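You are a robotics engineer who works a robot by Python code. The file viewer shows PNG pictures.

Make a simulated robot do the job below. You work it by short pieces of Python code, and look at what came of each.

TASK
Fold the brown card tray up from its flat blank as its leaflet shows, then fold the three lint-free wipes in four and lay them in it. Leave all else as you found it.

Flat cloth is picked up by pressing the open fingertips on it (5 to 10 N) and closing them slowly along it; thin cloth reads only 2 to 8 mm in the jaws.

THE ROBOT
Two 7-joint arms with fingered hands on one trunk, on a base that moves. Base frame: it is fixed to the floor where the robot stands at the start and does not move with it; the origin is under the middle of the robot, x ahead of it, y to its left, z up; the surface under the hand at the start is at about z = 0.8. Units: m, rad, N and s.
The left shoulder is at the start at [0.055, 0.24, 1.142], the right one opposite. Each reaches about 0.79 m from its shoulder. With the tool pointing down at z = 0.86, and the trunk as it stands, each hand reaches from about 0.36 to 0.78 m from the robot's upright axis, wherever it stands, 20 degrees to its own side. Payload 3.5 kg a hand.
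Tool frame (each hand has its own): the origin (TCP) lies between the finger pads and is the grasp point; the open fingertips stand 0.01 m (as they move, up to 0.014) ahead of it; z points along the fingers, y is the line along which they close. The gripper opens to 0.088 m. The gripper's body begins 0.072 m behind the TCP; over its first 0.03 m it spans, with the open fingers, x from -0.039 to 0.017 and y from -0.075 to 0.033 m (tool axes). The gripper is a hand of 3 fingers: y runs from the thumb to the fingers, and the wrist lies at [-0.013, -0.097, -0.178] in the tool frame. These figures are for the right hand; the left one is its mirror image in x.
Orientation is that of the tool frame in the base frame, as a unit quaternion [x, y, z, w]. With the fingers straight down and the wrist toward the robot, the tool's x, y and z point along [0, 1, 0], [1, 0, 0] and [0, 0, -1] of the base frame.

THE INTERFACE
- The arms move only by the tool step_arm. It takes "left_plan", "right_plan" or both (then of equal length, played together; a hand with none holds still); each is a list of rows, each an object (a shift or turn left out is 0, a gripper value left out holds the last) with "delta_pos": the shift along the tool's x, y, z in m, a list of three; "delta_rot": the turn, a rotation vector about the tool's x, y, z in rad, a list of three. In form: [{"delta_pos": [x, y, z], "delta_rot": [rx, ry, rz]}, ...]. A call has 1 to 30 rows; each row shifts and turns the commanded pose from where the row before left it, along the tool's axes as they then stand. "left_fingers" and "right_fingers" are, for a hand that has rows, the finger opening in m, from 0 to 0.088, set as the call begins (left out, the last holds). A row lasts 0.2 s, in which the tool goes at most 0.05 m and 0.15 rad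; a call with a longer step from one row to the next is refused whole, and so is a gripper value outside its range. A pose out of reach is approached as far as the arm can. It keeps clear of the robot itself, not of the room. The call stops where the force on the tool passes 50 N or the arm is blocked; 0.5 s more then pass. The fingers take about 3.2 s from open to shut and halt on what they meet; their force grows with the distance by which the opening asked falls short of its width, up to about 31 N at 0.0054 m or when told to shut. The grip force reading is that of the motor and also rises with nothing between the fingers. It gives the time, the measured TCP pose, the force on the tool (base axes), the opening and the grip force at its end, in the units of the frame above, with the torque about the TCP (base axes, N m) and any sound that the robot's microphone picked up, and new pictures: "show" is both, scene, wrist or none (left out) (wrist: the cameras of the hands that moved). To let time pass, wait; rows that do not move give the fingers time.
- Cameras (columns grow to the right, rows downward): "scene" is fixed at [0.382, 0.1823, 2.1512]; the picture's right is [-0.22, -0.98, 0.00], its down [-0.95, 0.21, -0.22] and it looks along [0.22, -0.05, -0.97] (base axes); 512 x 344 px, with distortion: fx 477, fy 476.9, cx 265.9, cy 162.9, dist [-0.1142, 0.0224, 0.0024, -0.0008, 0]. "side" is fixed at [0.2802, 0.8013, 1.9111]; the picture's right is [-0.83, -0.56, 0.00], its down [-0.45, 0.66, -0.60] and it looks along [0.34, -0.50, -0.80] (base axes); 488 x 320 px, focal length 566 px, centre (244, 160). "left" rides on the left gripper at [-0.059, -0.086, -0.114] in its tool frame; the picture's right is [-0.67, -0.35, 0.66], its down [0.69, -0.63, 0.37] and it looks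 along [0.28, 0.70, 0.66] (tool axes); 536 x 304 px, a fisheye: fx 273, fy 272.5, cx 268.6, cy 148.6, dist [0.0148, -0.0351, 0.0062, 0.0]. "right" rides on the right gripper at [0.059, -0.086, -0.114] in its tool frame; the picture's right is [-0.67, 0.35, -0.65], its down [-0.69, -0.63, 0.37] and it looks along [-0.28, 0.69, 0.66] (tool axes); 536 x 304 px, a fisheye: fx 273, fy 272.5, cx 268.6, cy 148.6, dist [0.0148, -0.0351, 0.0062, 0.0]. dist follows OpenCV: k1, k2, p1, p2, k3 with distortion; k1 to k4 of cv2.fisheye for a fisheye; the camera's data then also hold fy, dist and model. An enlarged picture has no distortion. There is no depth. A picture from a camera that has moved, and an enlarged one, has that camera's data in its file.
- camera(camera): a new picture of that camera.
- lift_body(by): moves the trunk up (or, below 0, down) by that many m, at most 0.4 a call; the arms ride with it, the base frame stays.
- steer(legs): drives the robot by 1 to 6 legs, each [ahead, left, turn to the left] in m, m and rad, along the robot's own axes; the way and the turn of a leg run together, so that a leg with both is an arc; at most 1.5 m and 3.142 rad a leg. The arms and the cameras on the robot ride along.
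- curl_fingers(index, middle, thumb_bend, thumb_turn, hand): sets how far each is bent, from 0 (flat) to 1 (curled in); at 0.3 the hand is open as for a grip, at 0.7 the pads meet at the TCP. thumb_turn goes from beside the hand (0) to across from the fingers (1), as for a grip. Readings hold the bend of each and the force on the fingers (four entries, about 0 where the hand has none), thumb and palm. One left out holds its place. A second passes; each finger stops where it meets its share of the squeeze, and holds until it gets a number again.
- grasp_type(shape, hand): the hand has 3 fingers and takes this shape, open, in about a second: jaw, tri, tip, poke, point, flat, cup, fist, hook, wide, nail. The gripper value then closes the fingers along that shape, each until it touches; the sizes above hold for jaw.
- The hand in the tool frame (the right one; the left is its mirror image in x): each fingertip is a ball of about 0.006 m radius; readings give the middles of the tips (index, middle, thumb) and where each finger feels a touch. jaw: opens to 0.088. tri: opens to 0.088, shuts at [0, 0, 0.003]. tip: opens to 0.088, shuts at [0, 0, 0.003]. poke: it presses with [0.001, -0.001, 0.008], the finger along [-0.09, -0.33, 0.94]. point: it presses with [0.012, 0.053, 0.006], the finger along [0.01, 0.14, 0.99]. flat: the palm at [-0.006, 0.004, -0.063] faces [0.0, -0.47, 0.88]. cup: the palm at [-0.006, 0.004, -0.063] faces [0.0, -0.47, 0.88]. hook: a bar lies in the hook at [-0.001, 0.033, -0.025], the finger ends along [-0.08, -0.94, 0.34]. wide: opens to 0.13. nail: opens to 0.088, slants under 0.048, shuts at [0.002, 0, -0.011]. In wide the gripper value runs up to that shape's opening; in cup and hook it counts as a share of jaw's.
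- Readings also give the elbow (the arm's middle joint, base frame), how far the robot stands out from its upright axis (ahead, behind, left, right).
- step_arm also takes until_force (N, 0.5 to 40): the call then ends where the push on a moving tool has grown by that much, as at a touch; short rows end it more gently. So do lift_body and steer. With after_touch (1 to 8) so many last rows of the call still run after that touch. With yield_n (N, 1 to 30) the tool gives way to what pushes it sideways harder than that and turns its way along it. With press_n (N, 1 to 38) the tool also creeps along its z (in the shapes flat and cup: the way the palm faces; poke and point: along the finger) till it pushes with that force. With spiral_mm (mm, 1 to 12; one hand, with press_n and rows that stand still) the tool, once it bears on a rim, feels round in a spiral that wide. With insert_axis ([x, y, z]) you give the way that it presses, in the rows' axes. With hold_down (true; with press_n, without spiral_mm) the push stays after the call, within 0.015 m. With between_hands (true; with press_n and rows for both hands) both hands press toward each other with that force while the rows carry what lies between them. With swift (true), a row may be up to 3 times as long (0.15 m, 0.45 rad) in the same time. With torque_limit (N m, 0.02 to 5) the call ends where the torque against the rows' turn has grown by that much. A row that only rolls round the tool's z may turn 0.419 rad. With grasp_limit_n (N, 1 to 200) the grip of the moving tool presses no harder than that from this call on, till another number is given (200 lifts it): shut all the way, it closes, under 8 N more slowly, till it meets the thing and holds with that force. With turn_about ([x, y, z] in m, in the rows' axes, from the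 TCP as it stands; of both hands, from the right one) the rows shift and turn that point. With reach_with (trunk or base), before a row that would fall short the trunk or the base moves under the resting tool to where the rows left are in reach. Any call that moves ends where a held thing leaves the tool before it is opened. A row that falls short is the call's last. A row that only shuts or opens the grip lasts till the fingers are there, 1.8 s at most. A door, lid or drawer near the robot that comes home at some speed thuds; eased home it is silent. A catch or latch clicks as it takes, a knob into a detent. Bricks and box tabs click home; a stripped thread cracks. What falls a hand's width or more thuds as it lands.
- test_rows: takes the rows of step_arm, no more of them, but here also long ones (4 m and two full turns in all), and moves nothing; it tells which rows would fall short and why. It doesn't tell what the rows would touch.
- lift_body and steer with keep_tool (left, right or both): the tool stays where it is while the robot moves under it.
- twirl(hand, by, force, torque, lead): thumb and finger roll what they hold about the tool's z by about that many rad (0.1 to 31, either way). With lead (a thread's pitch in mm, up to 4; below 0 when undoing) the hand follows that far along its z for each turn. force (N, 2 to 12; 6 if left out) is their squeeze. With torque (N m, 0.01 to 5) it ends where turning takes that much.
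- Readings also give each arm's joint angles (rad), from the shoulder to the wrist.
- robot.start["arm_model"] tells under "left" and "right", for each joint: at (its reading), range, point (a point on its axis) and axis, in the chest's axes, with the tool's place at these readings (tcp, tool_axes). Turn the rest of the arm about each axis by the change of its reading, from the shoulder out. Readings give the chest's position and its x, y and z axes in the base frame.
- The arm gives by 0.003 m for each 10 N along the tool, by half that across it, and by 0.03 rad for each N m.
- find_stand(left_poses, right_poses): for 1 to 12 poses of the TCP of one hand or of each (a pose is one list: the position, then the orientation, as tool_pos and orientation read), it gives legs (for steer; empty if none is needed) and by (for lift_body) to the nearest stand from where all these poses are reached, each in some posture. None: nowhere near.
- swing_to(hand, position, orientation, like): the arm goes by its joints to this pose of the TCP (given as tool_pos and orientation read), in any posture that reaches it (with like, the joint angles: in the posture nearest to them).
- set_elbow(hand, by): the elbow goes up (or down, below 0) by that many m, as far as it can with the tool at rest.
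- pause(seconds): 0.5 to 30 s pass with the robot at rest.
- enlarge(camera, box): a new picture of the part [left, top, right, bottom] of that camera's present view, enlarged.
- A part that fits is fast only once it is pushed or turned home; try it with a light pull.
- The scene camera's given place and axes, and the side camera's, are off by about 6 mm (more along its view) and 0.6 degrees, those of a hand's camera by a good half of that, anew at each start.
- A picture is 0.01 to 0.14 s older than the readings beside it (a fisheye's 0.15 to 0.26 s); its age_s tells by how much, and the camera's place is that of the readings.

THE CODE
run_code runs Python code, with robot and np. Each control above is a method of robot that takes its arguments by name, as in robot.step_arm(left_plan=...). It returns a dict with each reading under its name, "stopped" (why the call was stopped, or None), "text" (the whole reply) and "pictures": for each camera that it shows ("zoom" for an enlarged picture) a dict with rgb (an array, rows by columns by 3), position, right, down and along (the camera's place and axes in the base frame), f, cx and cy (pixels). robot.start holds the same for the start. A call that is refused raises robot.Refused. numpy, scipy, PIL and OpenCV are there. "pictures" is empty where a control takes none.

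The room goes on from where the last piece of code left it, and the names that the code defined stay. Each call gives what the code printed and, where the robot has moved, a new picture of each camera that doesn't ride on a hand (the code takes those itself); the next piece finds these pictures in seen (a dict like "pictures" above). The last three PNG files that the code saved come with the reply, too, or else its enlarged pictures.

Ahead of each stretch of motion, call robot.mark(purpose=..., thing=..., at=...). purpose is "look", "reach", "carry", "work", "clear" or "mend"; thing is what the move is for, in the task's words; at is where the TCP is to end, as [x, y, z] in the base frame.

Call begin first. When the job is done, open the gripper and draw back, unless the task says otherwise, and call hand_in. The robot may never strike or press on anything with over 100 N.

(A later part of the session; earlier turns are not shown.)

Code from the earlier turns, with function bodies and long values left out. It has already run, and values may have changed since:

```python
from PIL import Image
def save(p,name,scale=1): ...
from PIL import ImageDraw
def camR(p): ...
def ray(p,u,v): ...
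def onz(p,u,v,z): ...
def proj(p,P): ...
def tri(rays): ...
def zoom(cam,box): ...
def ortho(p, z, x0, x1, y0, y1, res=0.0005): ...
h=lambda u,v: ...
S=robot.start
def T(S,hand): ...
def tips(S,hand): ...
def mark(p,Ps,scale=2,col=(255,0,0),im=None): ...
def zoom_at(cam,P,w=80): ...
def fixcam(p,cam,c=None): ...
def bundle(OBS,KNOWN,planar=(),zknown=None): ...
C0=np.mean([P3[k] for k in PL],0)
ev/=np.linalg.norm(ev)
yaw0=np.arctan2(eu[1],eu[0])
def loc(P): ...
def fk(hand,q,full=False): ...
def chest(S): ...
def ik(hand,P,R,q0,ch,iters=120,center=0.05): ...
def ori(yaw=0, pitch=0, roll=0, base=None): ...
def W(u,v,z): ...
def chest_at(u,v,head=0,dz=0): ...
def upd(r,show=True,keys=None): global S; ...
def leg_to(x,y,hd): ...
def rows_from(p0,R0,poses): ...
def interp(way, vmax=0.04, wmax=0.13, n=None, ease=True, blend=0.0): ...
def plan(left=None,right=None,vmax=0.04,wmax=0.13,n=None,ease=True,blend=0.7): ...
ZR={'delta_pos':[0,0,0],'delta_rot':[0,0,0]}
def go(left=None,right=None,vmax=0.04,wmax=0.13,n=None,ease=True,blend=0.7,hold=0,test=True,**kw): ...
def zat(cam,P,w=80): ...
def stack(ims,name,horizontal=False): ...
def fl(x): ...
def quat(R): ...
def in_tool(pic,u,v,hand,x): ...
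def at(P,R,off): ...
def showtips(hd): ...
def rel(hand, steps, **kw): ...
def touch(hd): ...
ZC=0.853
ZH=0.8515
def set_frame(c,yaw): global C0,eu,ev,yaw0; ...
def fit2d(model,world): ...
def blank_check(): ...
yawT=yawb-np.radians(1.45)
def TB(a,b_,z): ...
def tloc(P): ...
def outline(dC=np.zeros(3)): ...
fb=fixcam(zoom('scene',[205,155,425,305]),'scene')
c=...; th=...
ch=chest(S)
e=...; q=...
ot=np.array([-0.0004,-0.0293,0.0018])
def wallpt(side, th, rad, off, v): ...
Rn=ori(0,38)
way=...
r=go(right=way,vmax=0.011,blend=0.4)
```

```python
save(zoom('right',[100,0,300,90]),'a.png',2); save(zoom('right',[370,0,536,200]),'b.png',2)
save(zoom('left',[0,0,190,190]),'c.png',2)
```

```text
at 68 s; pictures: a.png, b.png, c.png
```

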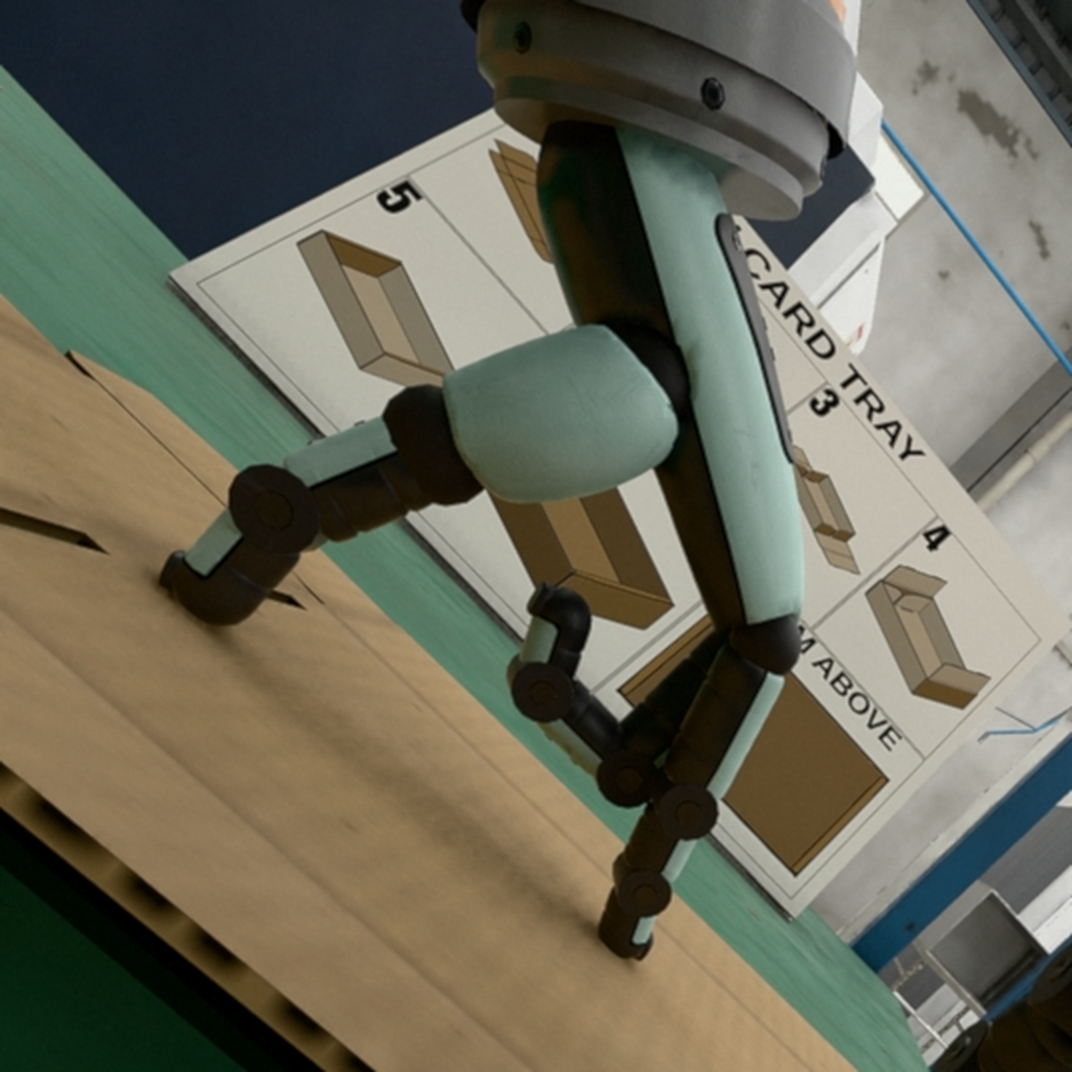

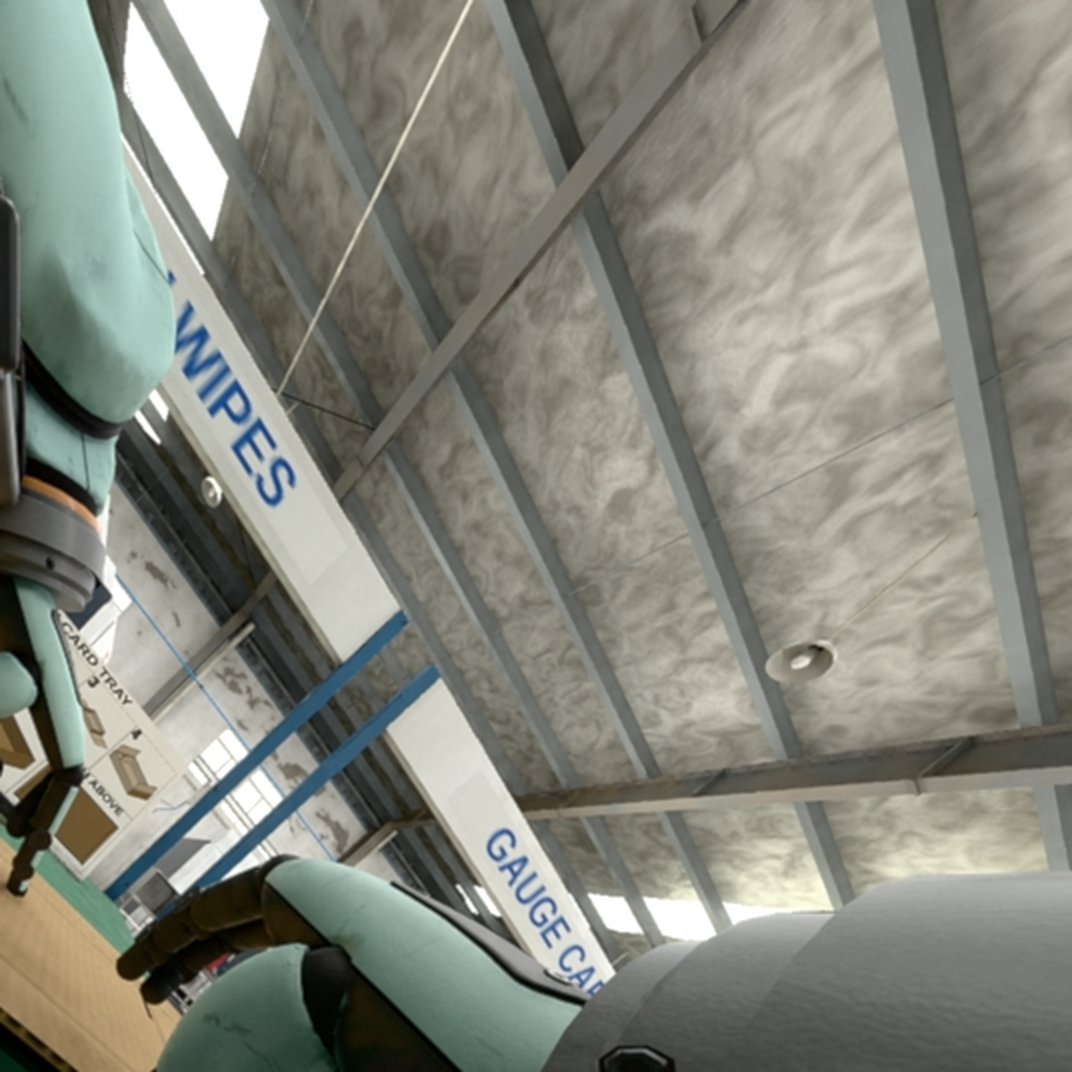

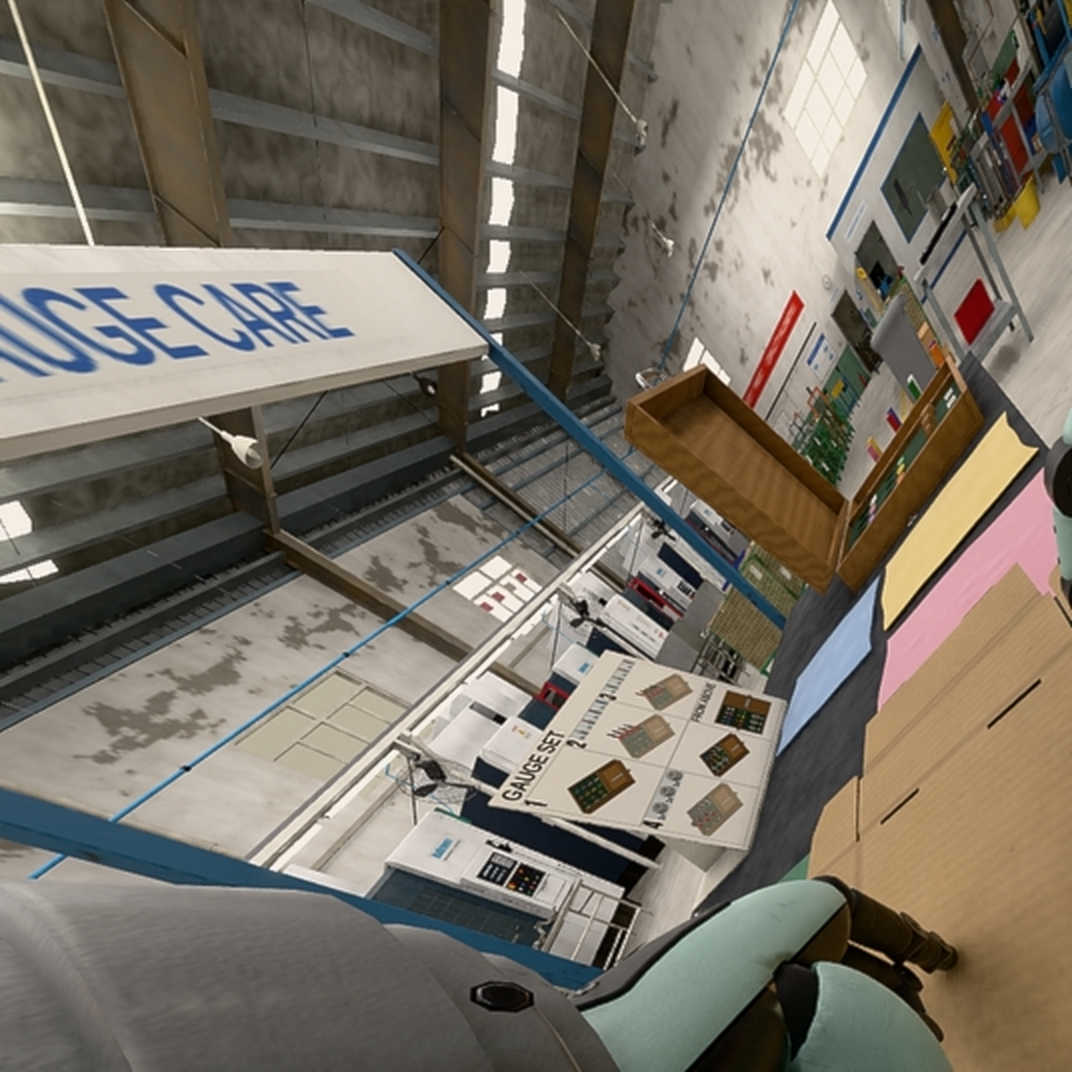

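```python
r=upd(robot.step_arm(left_plan=[ZR]*4,press_n=19,hold_down=True)); showtips('left')
def arcway(side,th0,th1,rad0,rad1,off0,off1,v,o0,o1,tip,n=6):
    out=[]
    for a in np.linspace(0,1,n+1)[1:]:
        R=ori(*[x+a*(y-x) for x,y in zip(o0,o1)])
        out.append(at(wallpt(side,th0+a*(th1-th0),rad0+a*(rad1-rad0),off0+a*(off1-off0),v),R,tip))
    return out
r=go(right=arcway(-1,15,48,0.055,0.052,0.011,0.008,-0.04,(0,38),(0,30),ot,4),vmax=0.008,blend=0); showtips('right'); print(S['right_elbow'],touch('right'))
mark(zat('side',W(-0.06,0,0.87),240),tips(S,'right')).save('a.png')
save(robot.camera(camera='right')['pictures']['right'],'b.png',2)
fb=fixcam(zoom('scene',[185,140,405,285]),'scene'); mark(fb,outline()).save('c.png')
```

```text
t=70.8 stopped=None
  left loc [0.     0.0595 0.8587] F [0.4, 0.1, 18.8] gap 0.0793 ff [5.4, 0.0, 0.0, 0.1, 12.5, 0.0] q [ 1.03  0.6  -0.56  1.17  1.81 -1.53 -0.36]
  right loc [-0.1165 -0.0411  0.8739] F [-2.6, -0.6, -5.0] gap 0.0448 ff [0.1, 0.1, 0.1, 0.0, 4.1, 0.0] q [ 0.96  0.25 -1.3   1.83  0.24 -2.12  2.23]
  > left joints allow a turn about the tool's z of: [0.698, -2.967]
left tips [[0.0175, 0.0115, 0.8569], [0.0069, 0.0645, 0.8974], [-0.0173, 0.1039, 0.8584]] [5.4, 0.0, 0.0, 0.1, 12.5, 0.0]
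t=72.6 stopped=None
  left loc [0.     0.0595 0.8586] F [0.5, 0.5, 18.0] gap 0.079 ff [5.6, 0.0, 0.0, 0.0, 11.5, 0.0] q [ 1.03  0.6  -0.55  1.17  1.81 -1.53 -0.36]
  right loc [-0.1001 -0.0392  0.9011] F [-4.8, -1.6, -5.6] gap 0.0454 ff [0.0, 0.0, 0.0, 0.1, 5.4, 0.1] q [ 1.01  0.24 -1.15  1.84  0.45 -2.14  2.11]
  > right joints allow a turn about the tool's z of: [0.698, -1.745]
right tips [[-0.0744, -0.0347, 0.9122], [-0.0744, -0.049, 0.9126], [-0.1246, -0.0394, 0.8836]] [0.0, 0.0, 0.0, 0.1, 5.4, 0.1]
[0.205, -0.181, 0.958] [None, None, [-0.1253, -0.039, 0.8898]]
at 74 s; pictures: scene, side, a.png, b.png, c.png
```

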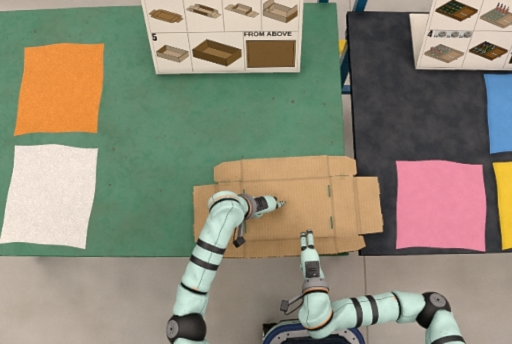

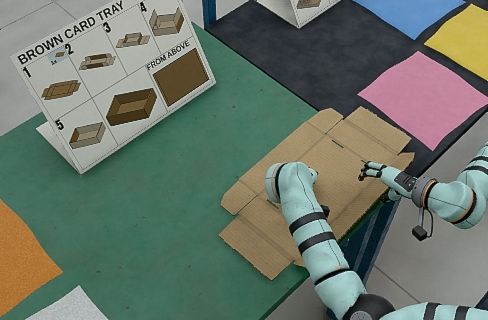

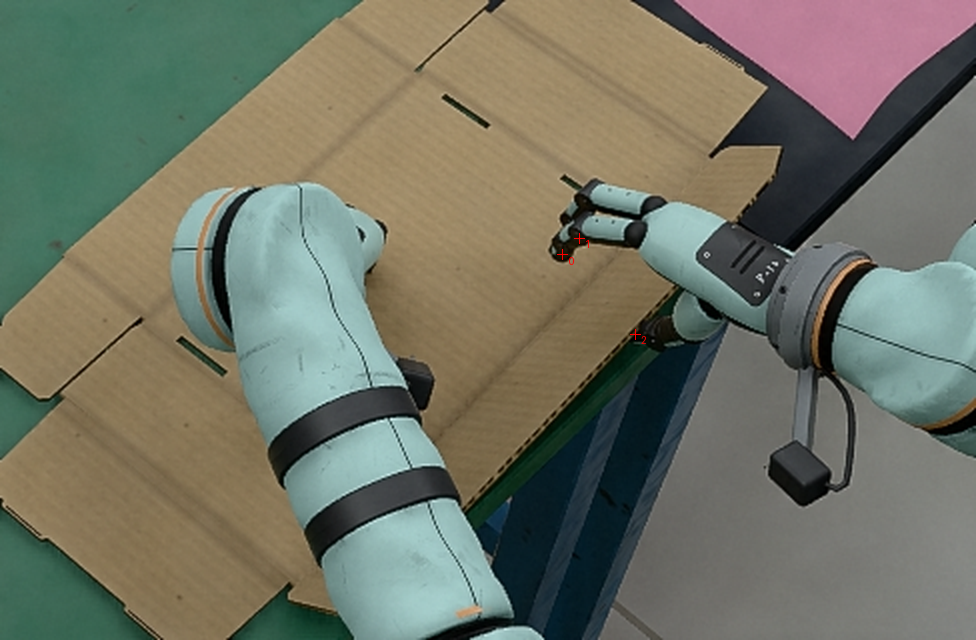

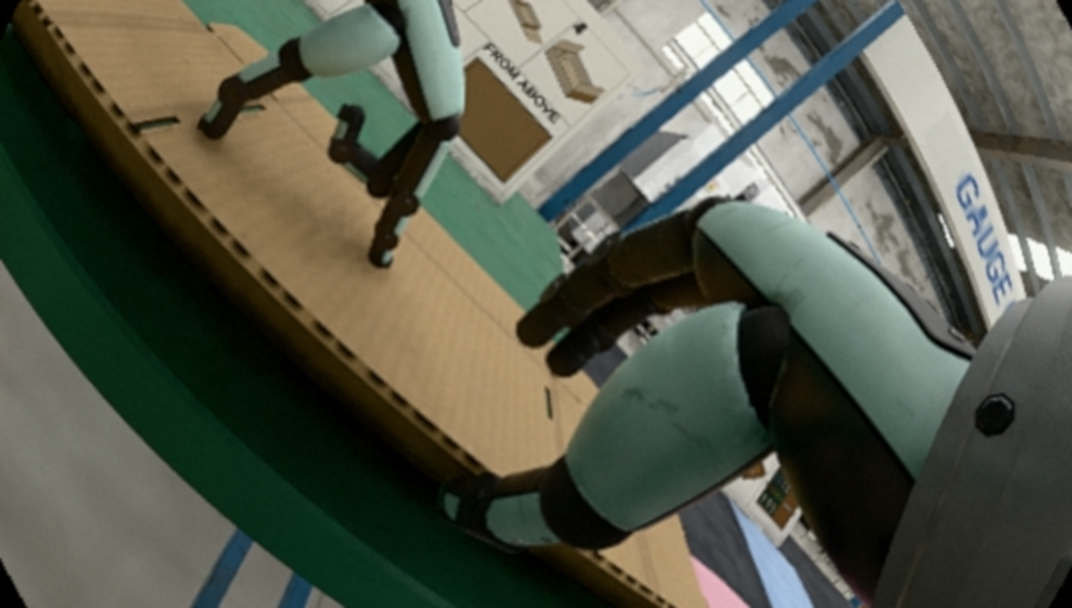

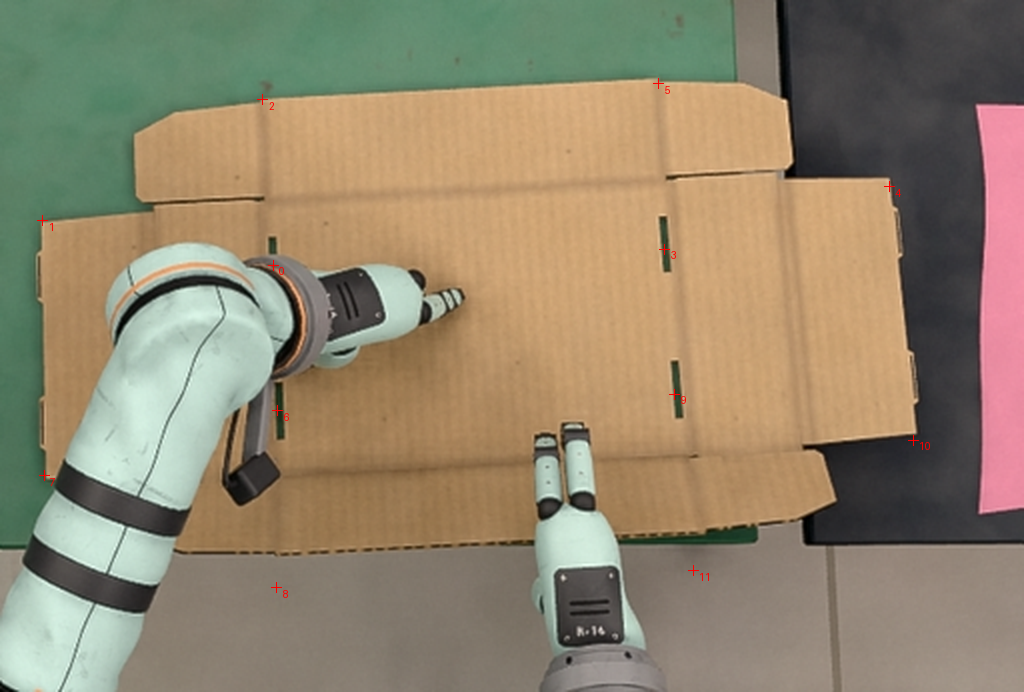

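```python
c,th,e=fit2d([(0.0433,-0.117),(-0.0433,-0.117),(0.145,0.1205),(0.145,-0.1205),(-0.0757,-0.2545),(0.0757,0.2545),(0.0757,-0.2545),(-0.0757,0.2545)],
 [onz(fb,*h(u,v),ZC) for u,v in [(665,243),(677,389),(261,100),(656,79),(917,432),(41,221),(889,178),(44,477)]])
print(loc([*c,0]),np.degrees(th-yaw0),e); set_frame(c,th)
ANG=dict(F=0,N=0,eFL=0,eFR=0,eNL=0,eNR=0,L=0,R=0,L1=0,L2=0,R1=0,R2=0)
def traymodel(A=None):
    A={**ANG,**(A or {})}; polys={}
    def w(x): return W(x[0],x[1],ZH+x[2])
    polys['floor']=[w(x) for x in[(.083,.1235,0),(.083,-.1235,0),(-.083,-.1235,0),(-.083,.1235,0)]]
    for k,su in(('F',1),('N',-1)):
        t=np.radians(A[k]); d=np.array([su*np.cos(t),0,np.sin(t)]); n=np.array([-su*np.sin(t),0,np.cos(t)]); o=np.array([su*.083,0,0]); Y=np.array([0,1,0])
        polys[k]=[w(o+Y*.1205),w(o+Y*.1205+d*.062),w(o-Y*.1205+d*.062),w(o-Y*.1205)]
        for s,sv in(('L',1),('R',-1)):
            a=np.radians(A['e'+k+s]); g=sv*Y*np.cos(a)+n*np.sin(a); oo=o+sv*Y*.1203
            polys['e'+k+s]=[w(oo+g*x+d*y) for x,y in[(0,.0023),(0,.0597),(.053,.0565),(.0776,.0445),(.0776,.006),(.0735,.0023)]]
    for k,sv in(('L',1),('R',-1)):
        o=np.array([0,sv*.1235,0]); X=np.array([1,0,0]); t=0
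        for nm,L,w0,w1 in((k,.0635,.083,.083),(k+'1',.0065,.0788,.0788),(k+'2',.0605,.0788,.0757)):
            t+=np.radians(A[nm]); o2=o+L*np.array([0,sv*np.cos(t),np.sin(t)])
            polys[nm]=[w(o+X*w0),w(o2+X*w1),w(o2-X*w1),w(o-X*w0)]; o=o2
    return polys
def overlay(p,A=None,scale=2,only=None,hands=()):
    im=Image.fromarray(np.asarray(p['rgb']).astype(np.uint8)); im=im.resize((im.width*scale,im.height*scale),Image.LANCZOS); d=ImageDraw.Draw(im)
    for k,poly in traymodel(A).items():
        if only and k not in only: continue
        for a,b_ in zip(poly,poly[1:]+poly[:1]):
            Ps=np.linspace(a,b_,9)
            if ((Ps-p['position'])@p['along']).min()<0.01: continue
            uv=(proj(p,Ps)+.5)*scale-.5; d.line([tuple(x) for x in uv],fill=(0,255,255),width=1)
    for hd in hands: mark(p,tips(S,hd),scale,im=im)
    return im
def look(A=None,w=170,wd=230,P=None,hands=()):
    P=W(0,0,0.88) if P is None else P
    a=zat('scene',P,w); b=zat('side',P,wd); overlay(a,A,hands=hands).save('a.png'); overlay(b,A,hands=hands).save('b.png'); return a,b
r=go(right=arcway(-1,48,103,0.052,0.047,0.008,0.0085,-0.04,(0,30),(0,6),ot,6),vmax=0.009,blend=0); showtips('right'); print(S['right_elbow'],touch('right'))
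za,zb=look({'N':100},w=200)
```

```text
[ 0.0021 -0.0005  0.    ] 0.632287165111966 0.001533705624641557
t=77.5 stopped=None
  left loc [-0.0013  0.06    0.8586] F [4.1, -0.5, 19.0] gap 0.079 ff [5.0, 0.0, 0.1, 0.0, 13.2, 0.1] q [ 1.03  0.6  -0.55  1.17  1.8  -1.52 -0.36]
  right loc [-0.0522 -0.0392  0.9065] F [-5.8, -0.5, -0.6] gap 0.0431 ff [0.1, 0.0, 0.1, 0.1, 4.8, 0.0] q [ 1.14  0.21 -0.86  1.57  0.92 -2.03  1.84]
  > right joints allow a turn about the tool's z of: [0.873, -2.443]
right tips [[-0.0242, -0.0349, 0.9059], [-0.0241, -0.0492, 0.9061], [-0.0791, -0.0384, 0.9005]] [0.1, 0.0, 0.1, 0.1, 4.8, 0.0]
[0.233, -0.167, 0.996] [None, None, [-0.0742, -0.038, 0.9005]]
at 78 s; pictures: scene, side, a.png, b.png
```

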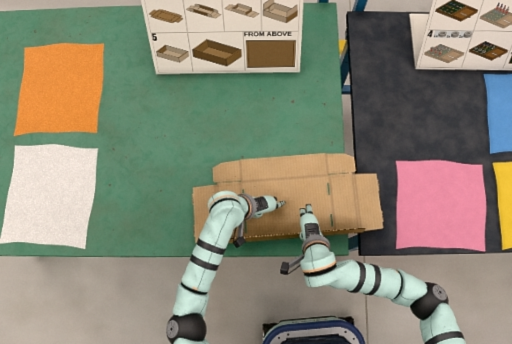

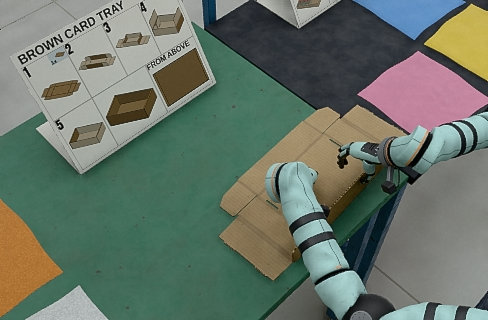

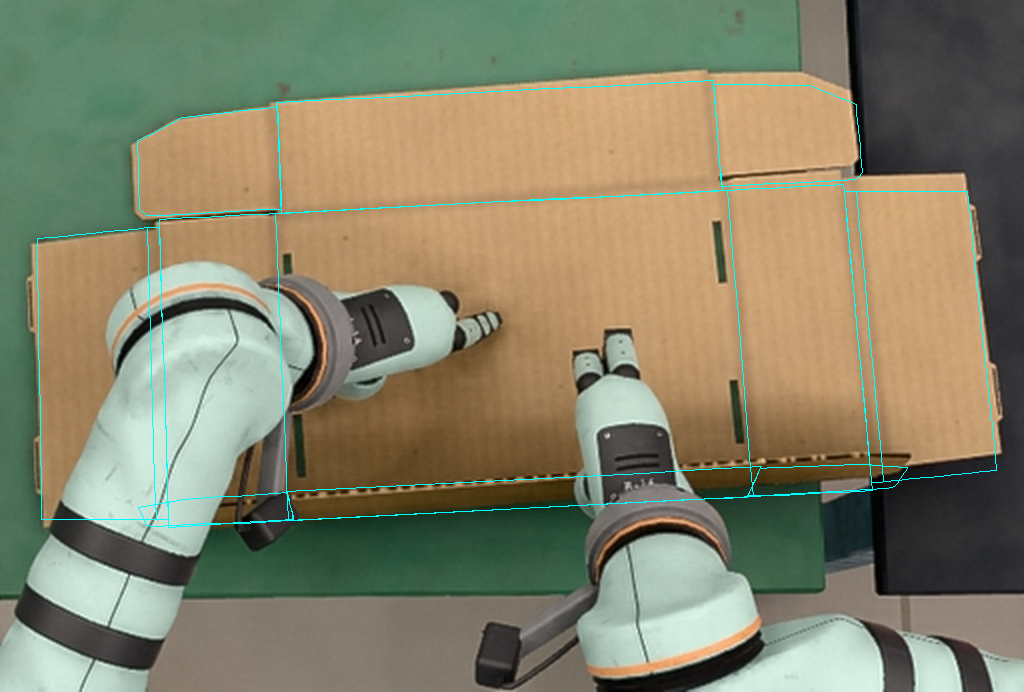

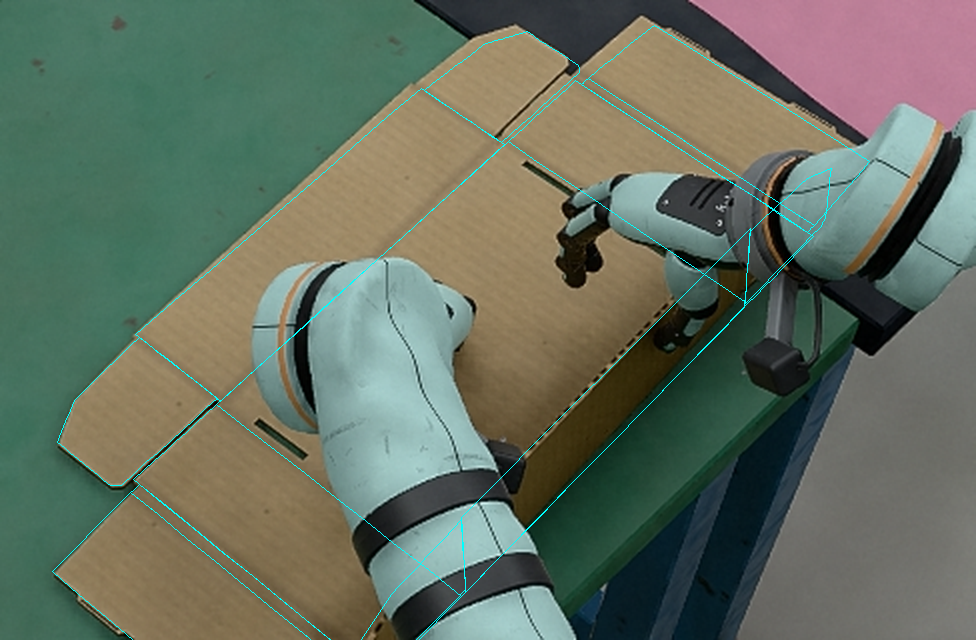

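```python
robot.mark(purpose='reach',thing='near long wall, as a handle',at=fl(W(-0.081,-0.04,0.893)))
r=go(right=[(W(-0.07,-0.04,0.904),ori(0,3)),(W(-0.081,-0.04,0.893),ori(0,0))],vmax=0.01); showtips('right')
za,zb=look({'N':90},w=200)
overlay(fixcam(robot.camera(camera='left')['pictures']['left'],'left'),{'N':90}).save('c.png')
```

```text
t=80.0 stopped=None
  left loc [-0.0009  0.0603  0.8587] F [4.0, -0.9, 19.5] gap 0.079 ff [5.1, 0.0, 0.0, 0.0, 13.5, 0.1] q [ 1.03  0.6  -0.56  1.17  1.8  -1.53 -0.36]
  right loc [-0.0795 -0.0399  0.8909] F [0.7, -0.3, -1.1] gap 0.0451 ff [0.0, 0.1, 0.0, 0.0, 1.1, 0.0] q [ 1.1   0.19 -0.85  1.61  1.01 -2.15  1.91]
  > right joints allow a turn about the tool's z of: [0.698, -2.618]
right tips [[-0.0517, -0.0358, 0.8877], [-0.0516, -0.0501, 0.8881], [-0.1094, -0.0401, 0.8875]] [0.0, 0.1, 0.0, 0.0, 1.1, 0.0]
at 81 s; pictures: scene, side, a.png, b.png, c.png
```

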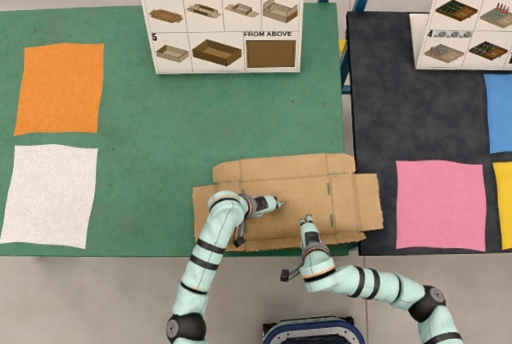

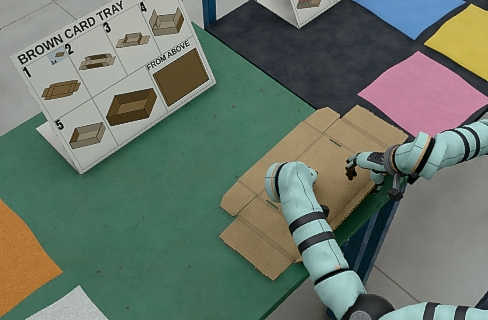

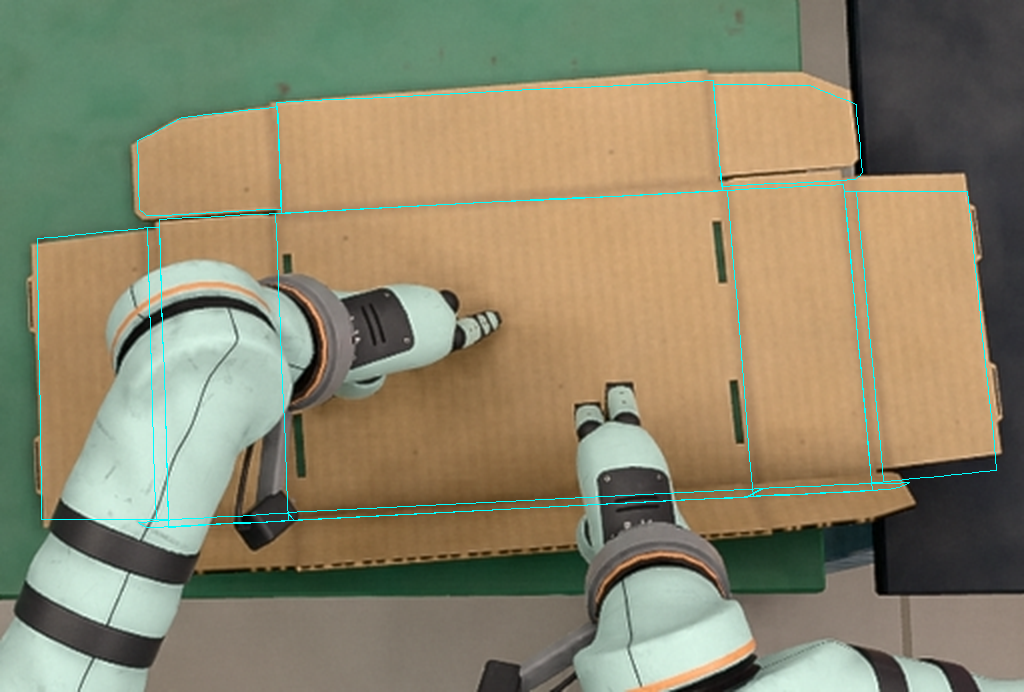

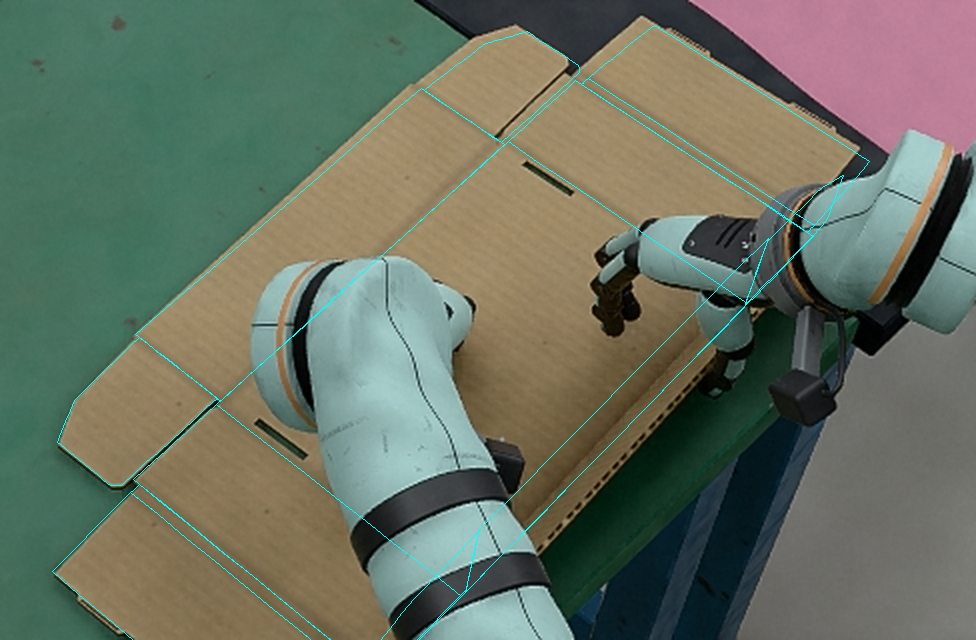

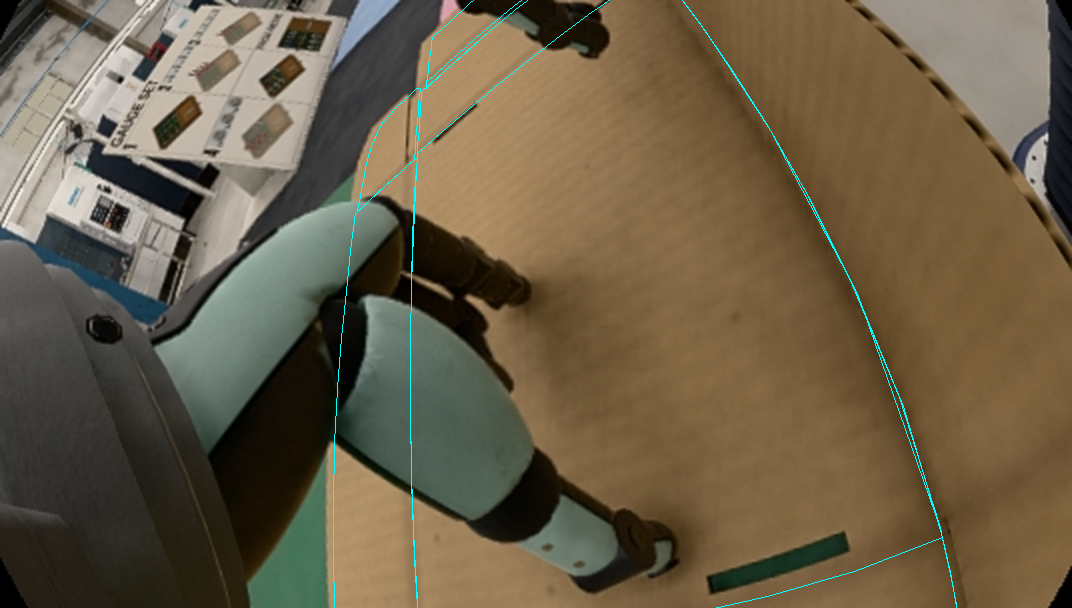

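```python
c,th,e=fit2d([(0.0433,-0.117),(-0.0433,-0.117),(0.145,0.1205),(0.145,-0.1205),(-0.0757,-0.2545),(0.0757,0.2545),(0.0757,-0.2545),(-0.0433,0.117)],
 [onz(za,*h(u,v),ZC) for u,v in [(720,252),(737,411),(272,103),(706,70),(1001,453),(31,245),(965,173),(299,445)]])
print(loc([*c,0]),np.degrees(th-yaw0),e); set_frame(c,th)
robot.mark(purpose='work',thing='overbend the near long wall',at=fl(W(-0.02,-0.04,0.892)))
r=go(right=arcway(-1,65,144,0.052,0.048,0.0085,0.0085,-0.04,(0,0),(0,0),ot,7),vmax=0.012,blend=0); showtips('right'); showtips('left'); print(touch('right'))
za,zb=look({'N':142},w=200)
overlay(fixcam(robot.camera(camera='left')['pictures']['left'],'left'),{'N':142}).save('c.png')
```

```text
[ 0.0028 -0.0003  0.    ] 1.4396904457372135 0.0010789472796955968
t=83.2 stopped=None
  left loc [-0.0027  0.0606  0.8586] F [5.1, -1.1, 18.3] gap 0.0788 ff [4.7, 0.0, 0.0, 0.1, 12.7, 0.0] q [ 1.03  0.6  -0.56  1.16  1.8  -1.53 -0.37]
  right loc [-0.0208 -0.0388  0.8896] F [-7.6, 0.8, 2.8] gap 0.0457 ff [0.0, 0.0, 0.0, 0.0, 7.1, 0.0] q [ 1.21  0.19 -0.83  1.33  0.96 -1.85  1.65]
  > right joints allow a turn about the tool's z of: [1.047, -1.745]
right tips [[0.007, -0.0347, 0.8861], [0.007, -0.049, 0.8864], [-0.0518, -0.0386, 0.8883]] [0.0, 0.0, 0.0, 0.0, 7.1, 0.0]
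left tips [[0.0131, 0.0121, 0.8568], [0.0044, 0.0654, 0.8973], [-0.0171, 0.1053, 0.8597]] [4.7, 0.0, 0.0, 0.1, 12.7, 0.0]
[None, None, [-0.048, -0.0379, 0.8849]]
at 84 s; pictures: scene, side, a.png, b.png, c.png
```

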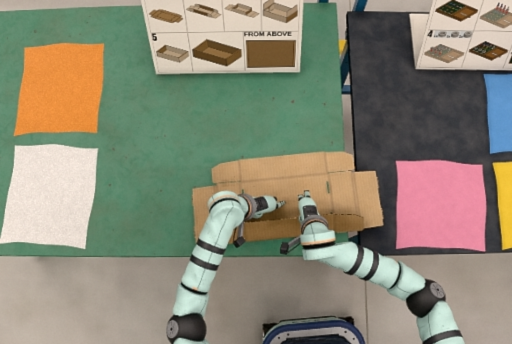

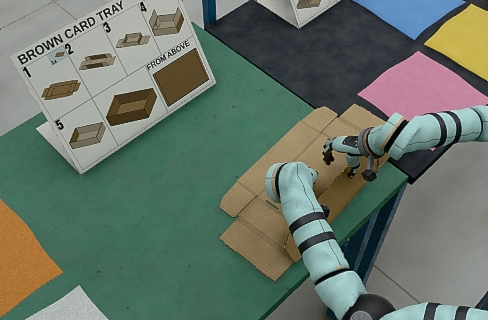

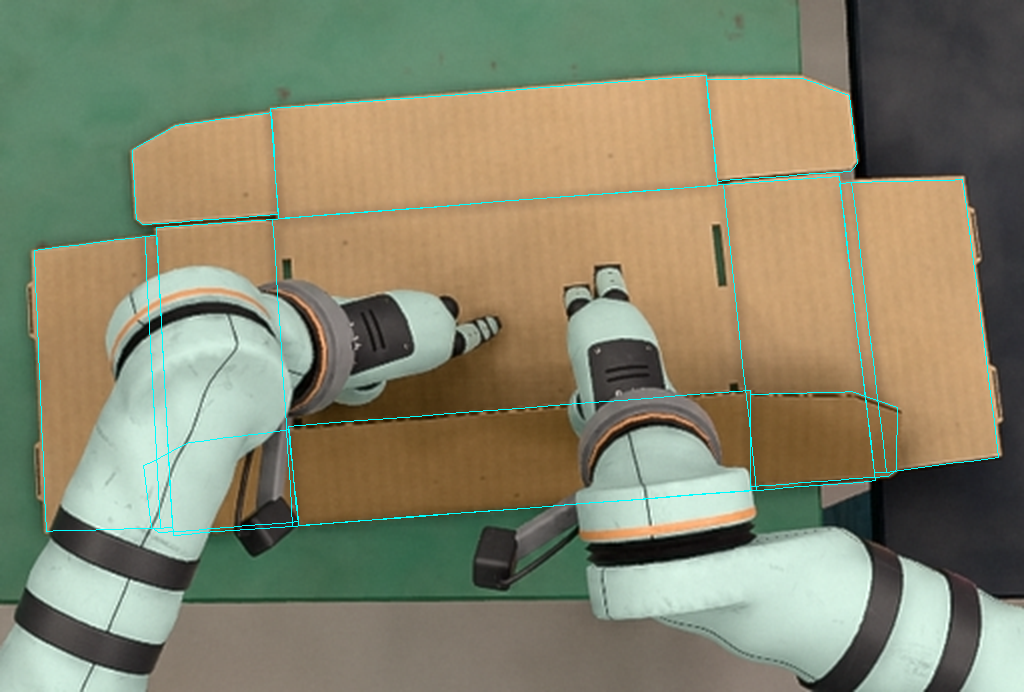

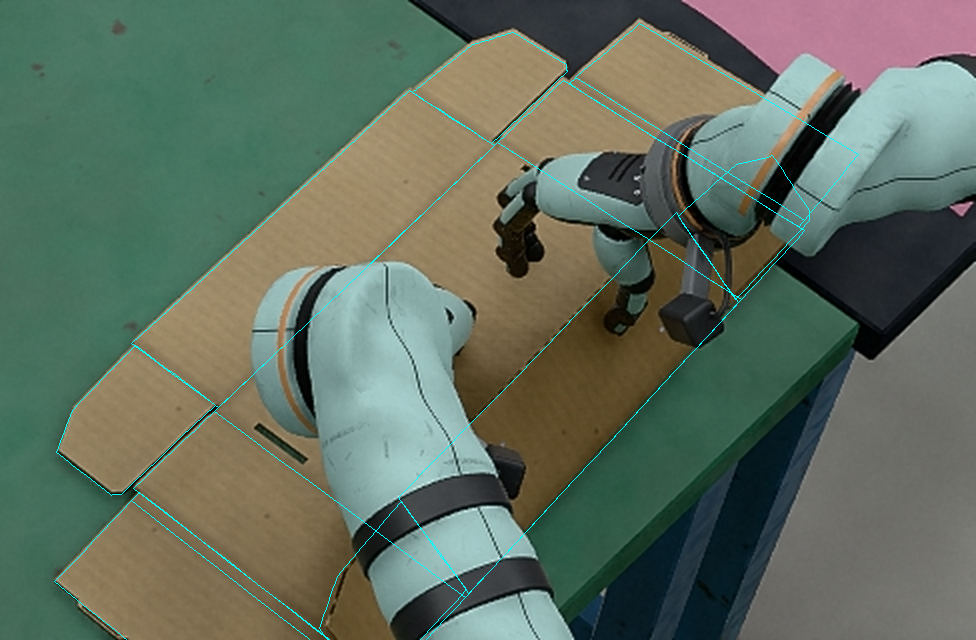

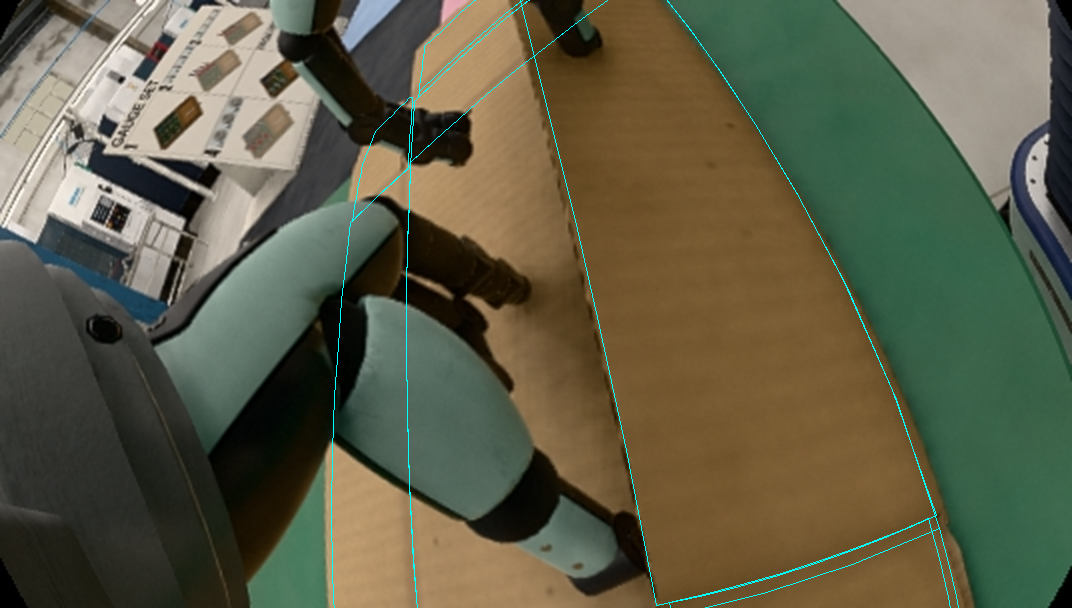

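```python
robot.mark(purpose='reach',thing='near long wall, as a handle',at=fl(W(-0.083,-0.04,0.895)))
r=go(right=[(W(-0.05,-0.04,0.903),ori(0,0)),(W(-0.083,-0.04,0.897),ori(0,0))],vmax=0.016); showtips('right')
za,zb=look({'N':85},w=200)
overlay(fixcam(robot.camera(camera='left')['pictures']['left'],'left'),{'N':85}).save('c.png')
```

```text
t=86.1 stopped=None
  left loc [-0.0022  0.0604  0.8586] F [3.5, -0.9, 19.4] gap 0.0788 ff [5.5, 0.0, 0.0, 0.1, 13.1, 0.0] q [ 1.03  0.6  -0.55  1.17  1.81 -1.53 -0.36]
  right loc [-0.0813 -0.0412  0.8948] F [1.2, 0.4, -0.3] gap 0.0448 ff [0.0, 0.1, 0.1, 0.1, 0.0, 0.1] q [ 1.1   0.22 -0.84  1.63  1.02 -2.12  1.86]
  > right joints allow a turn about the tool's z of: [0.698, -2.618]
right tips [[-0.0535, -0.0368, 0.8917], [-0.0533, -0.0511, 0.8919], [-0.1103, -0.0416, 0.8912]] [0.0, 0.1, 0.1, 0.1, 0.0, 0.1]
at 87 s; pictures: scene, side, a.png, b.png, c.png
```

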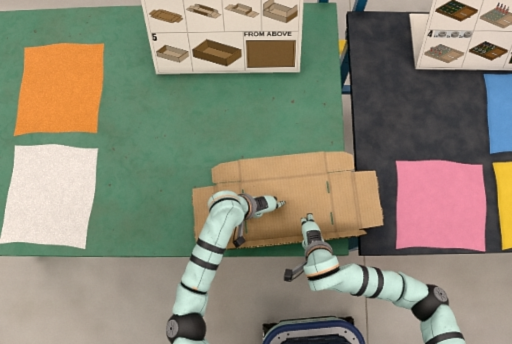

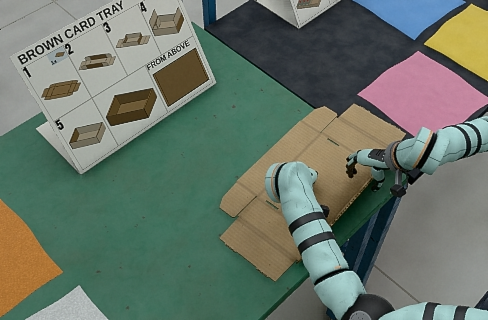

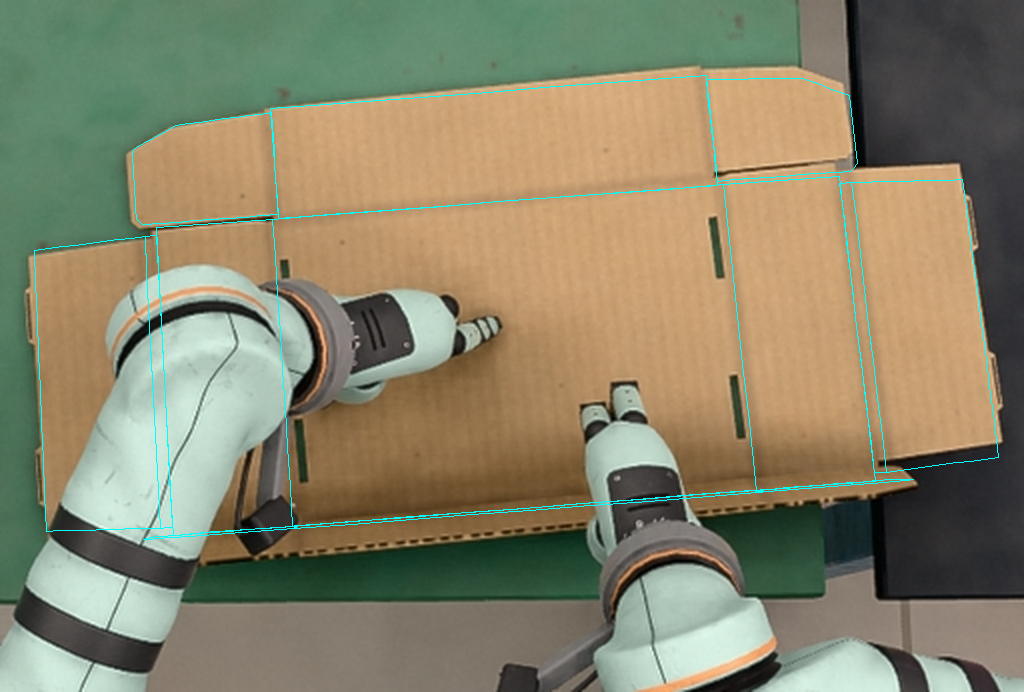

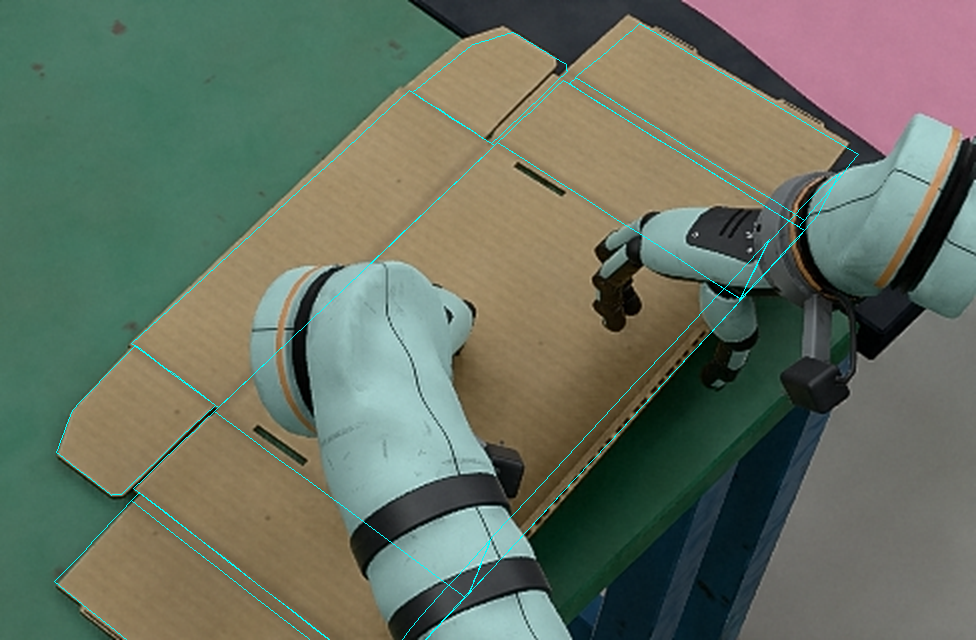

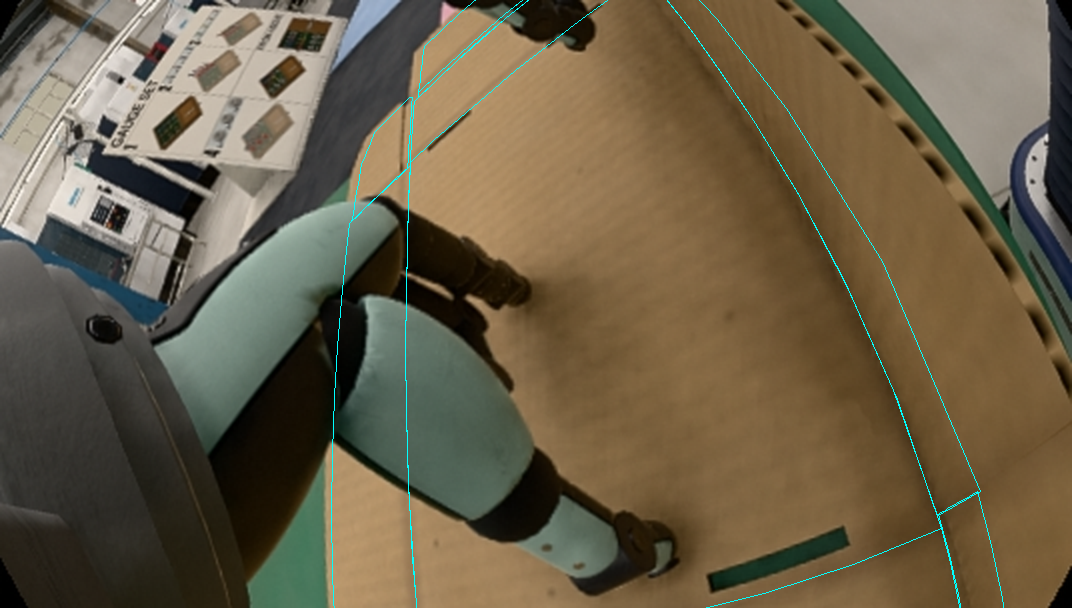

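```python
c,th,e=fit2d([(0.0433,-0.117),(-0.0433,-0.117),(0.145,0.1205),(0.145,-0.1205),(-0.0757,-0.2545),(0.0757,0.2545),(0.0757,-0.2545),(-0.0433,0.117)],
 [onz(za,*h(u,v),ZC) for u,v in [(716,247),(738,407),(266,108),(700,66),(1002,441),(28,257),(960,163),(301,451)]])
print(loc([*c,0]),np.degrees(th-yaw0),e); set_frame(c,th); print('centre on bench',tloc(C0),np.degrees(yaw0-yawT))
def wall_angle(p,u,v,side):
    o,r=ray(p,*h(u,v)); best=[]
    for t in np.arange(0,181,0.25):
        A=wallpt(side,t,0.062,0,0); n=np.cross(r,ev); best.append((abs((A-o)@n)/np.linalg.norm(n),t))
    best=np.array(best); i=[j for j in range(1,len(best)-1) if best[j,0]<=best[j-1,0] and best[j,0]<=best[j+1,0]]
    return best[i].round(4).tolist()
print(wall_angle(za,400,543,-1),wall_angle(za,770,506,-1),wall_angle(zb,620,431,-1))
pause_pic=fixcam(robot.camera(camera='left')['pictures']['left'],'left'); overlay(pause_pic,{'N':70}).save('c.png')
za,zb=look({'N':70},w=200)
```

```text
[ 0.0026 -0.0001  0.    ] 1.3514413827713299 0.0012370225342712704
centre on bench [0.1309 0.1636 0.853 ] 5.495864156371961
[[0.0001, 73.75]] [[0.0001, 73.5]] [[0.0, 73.75]]
at 90 s; pictures: c.png, a.png, b.png
```

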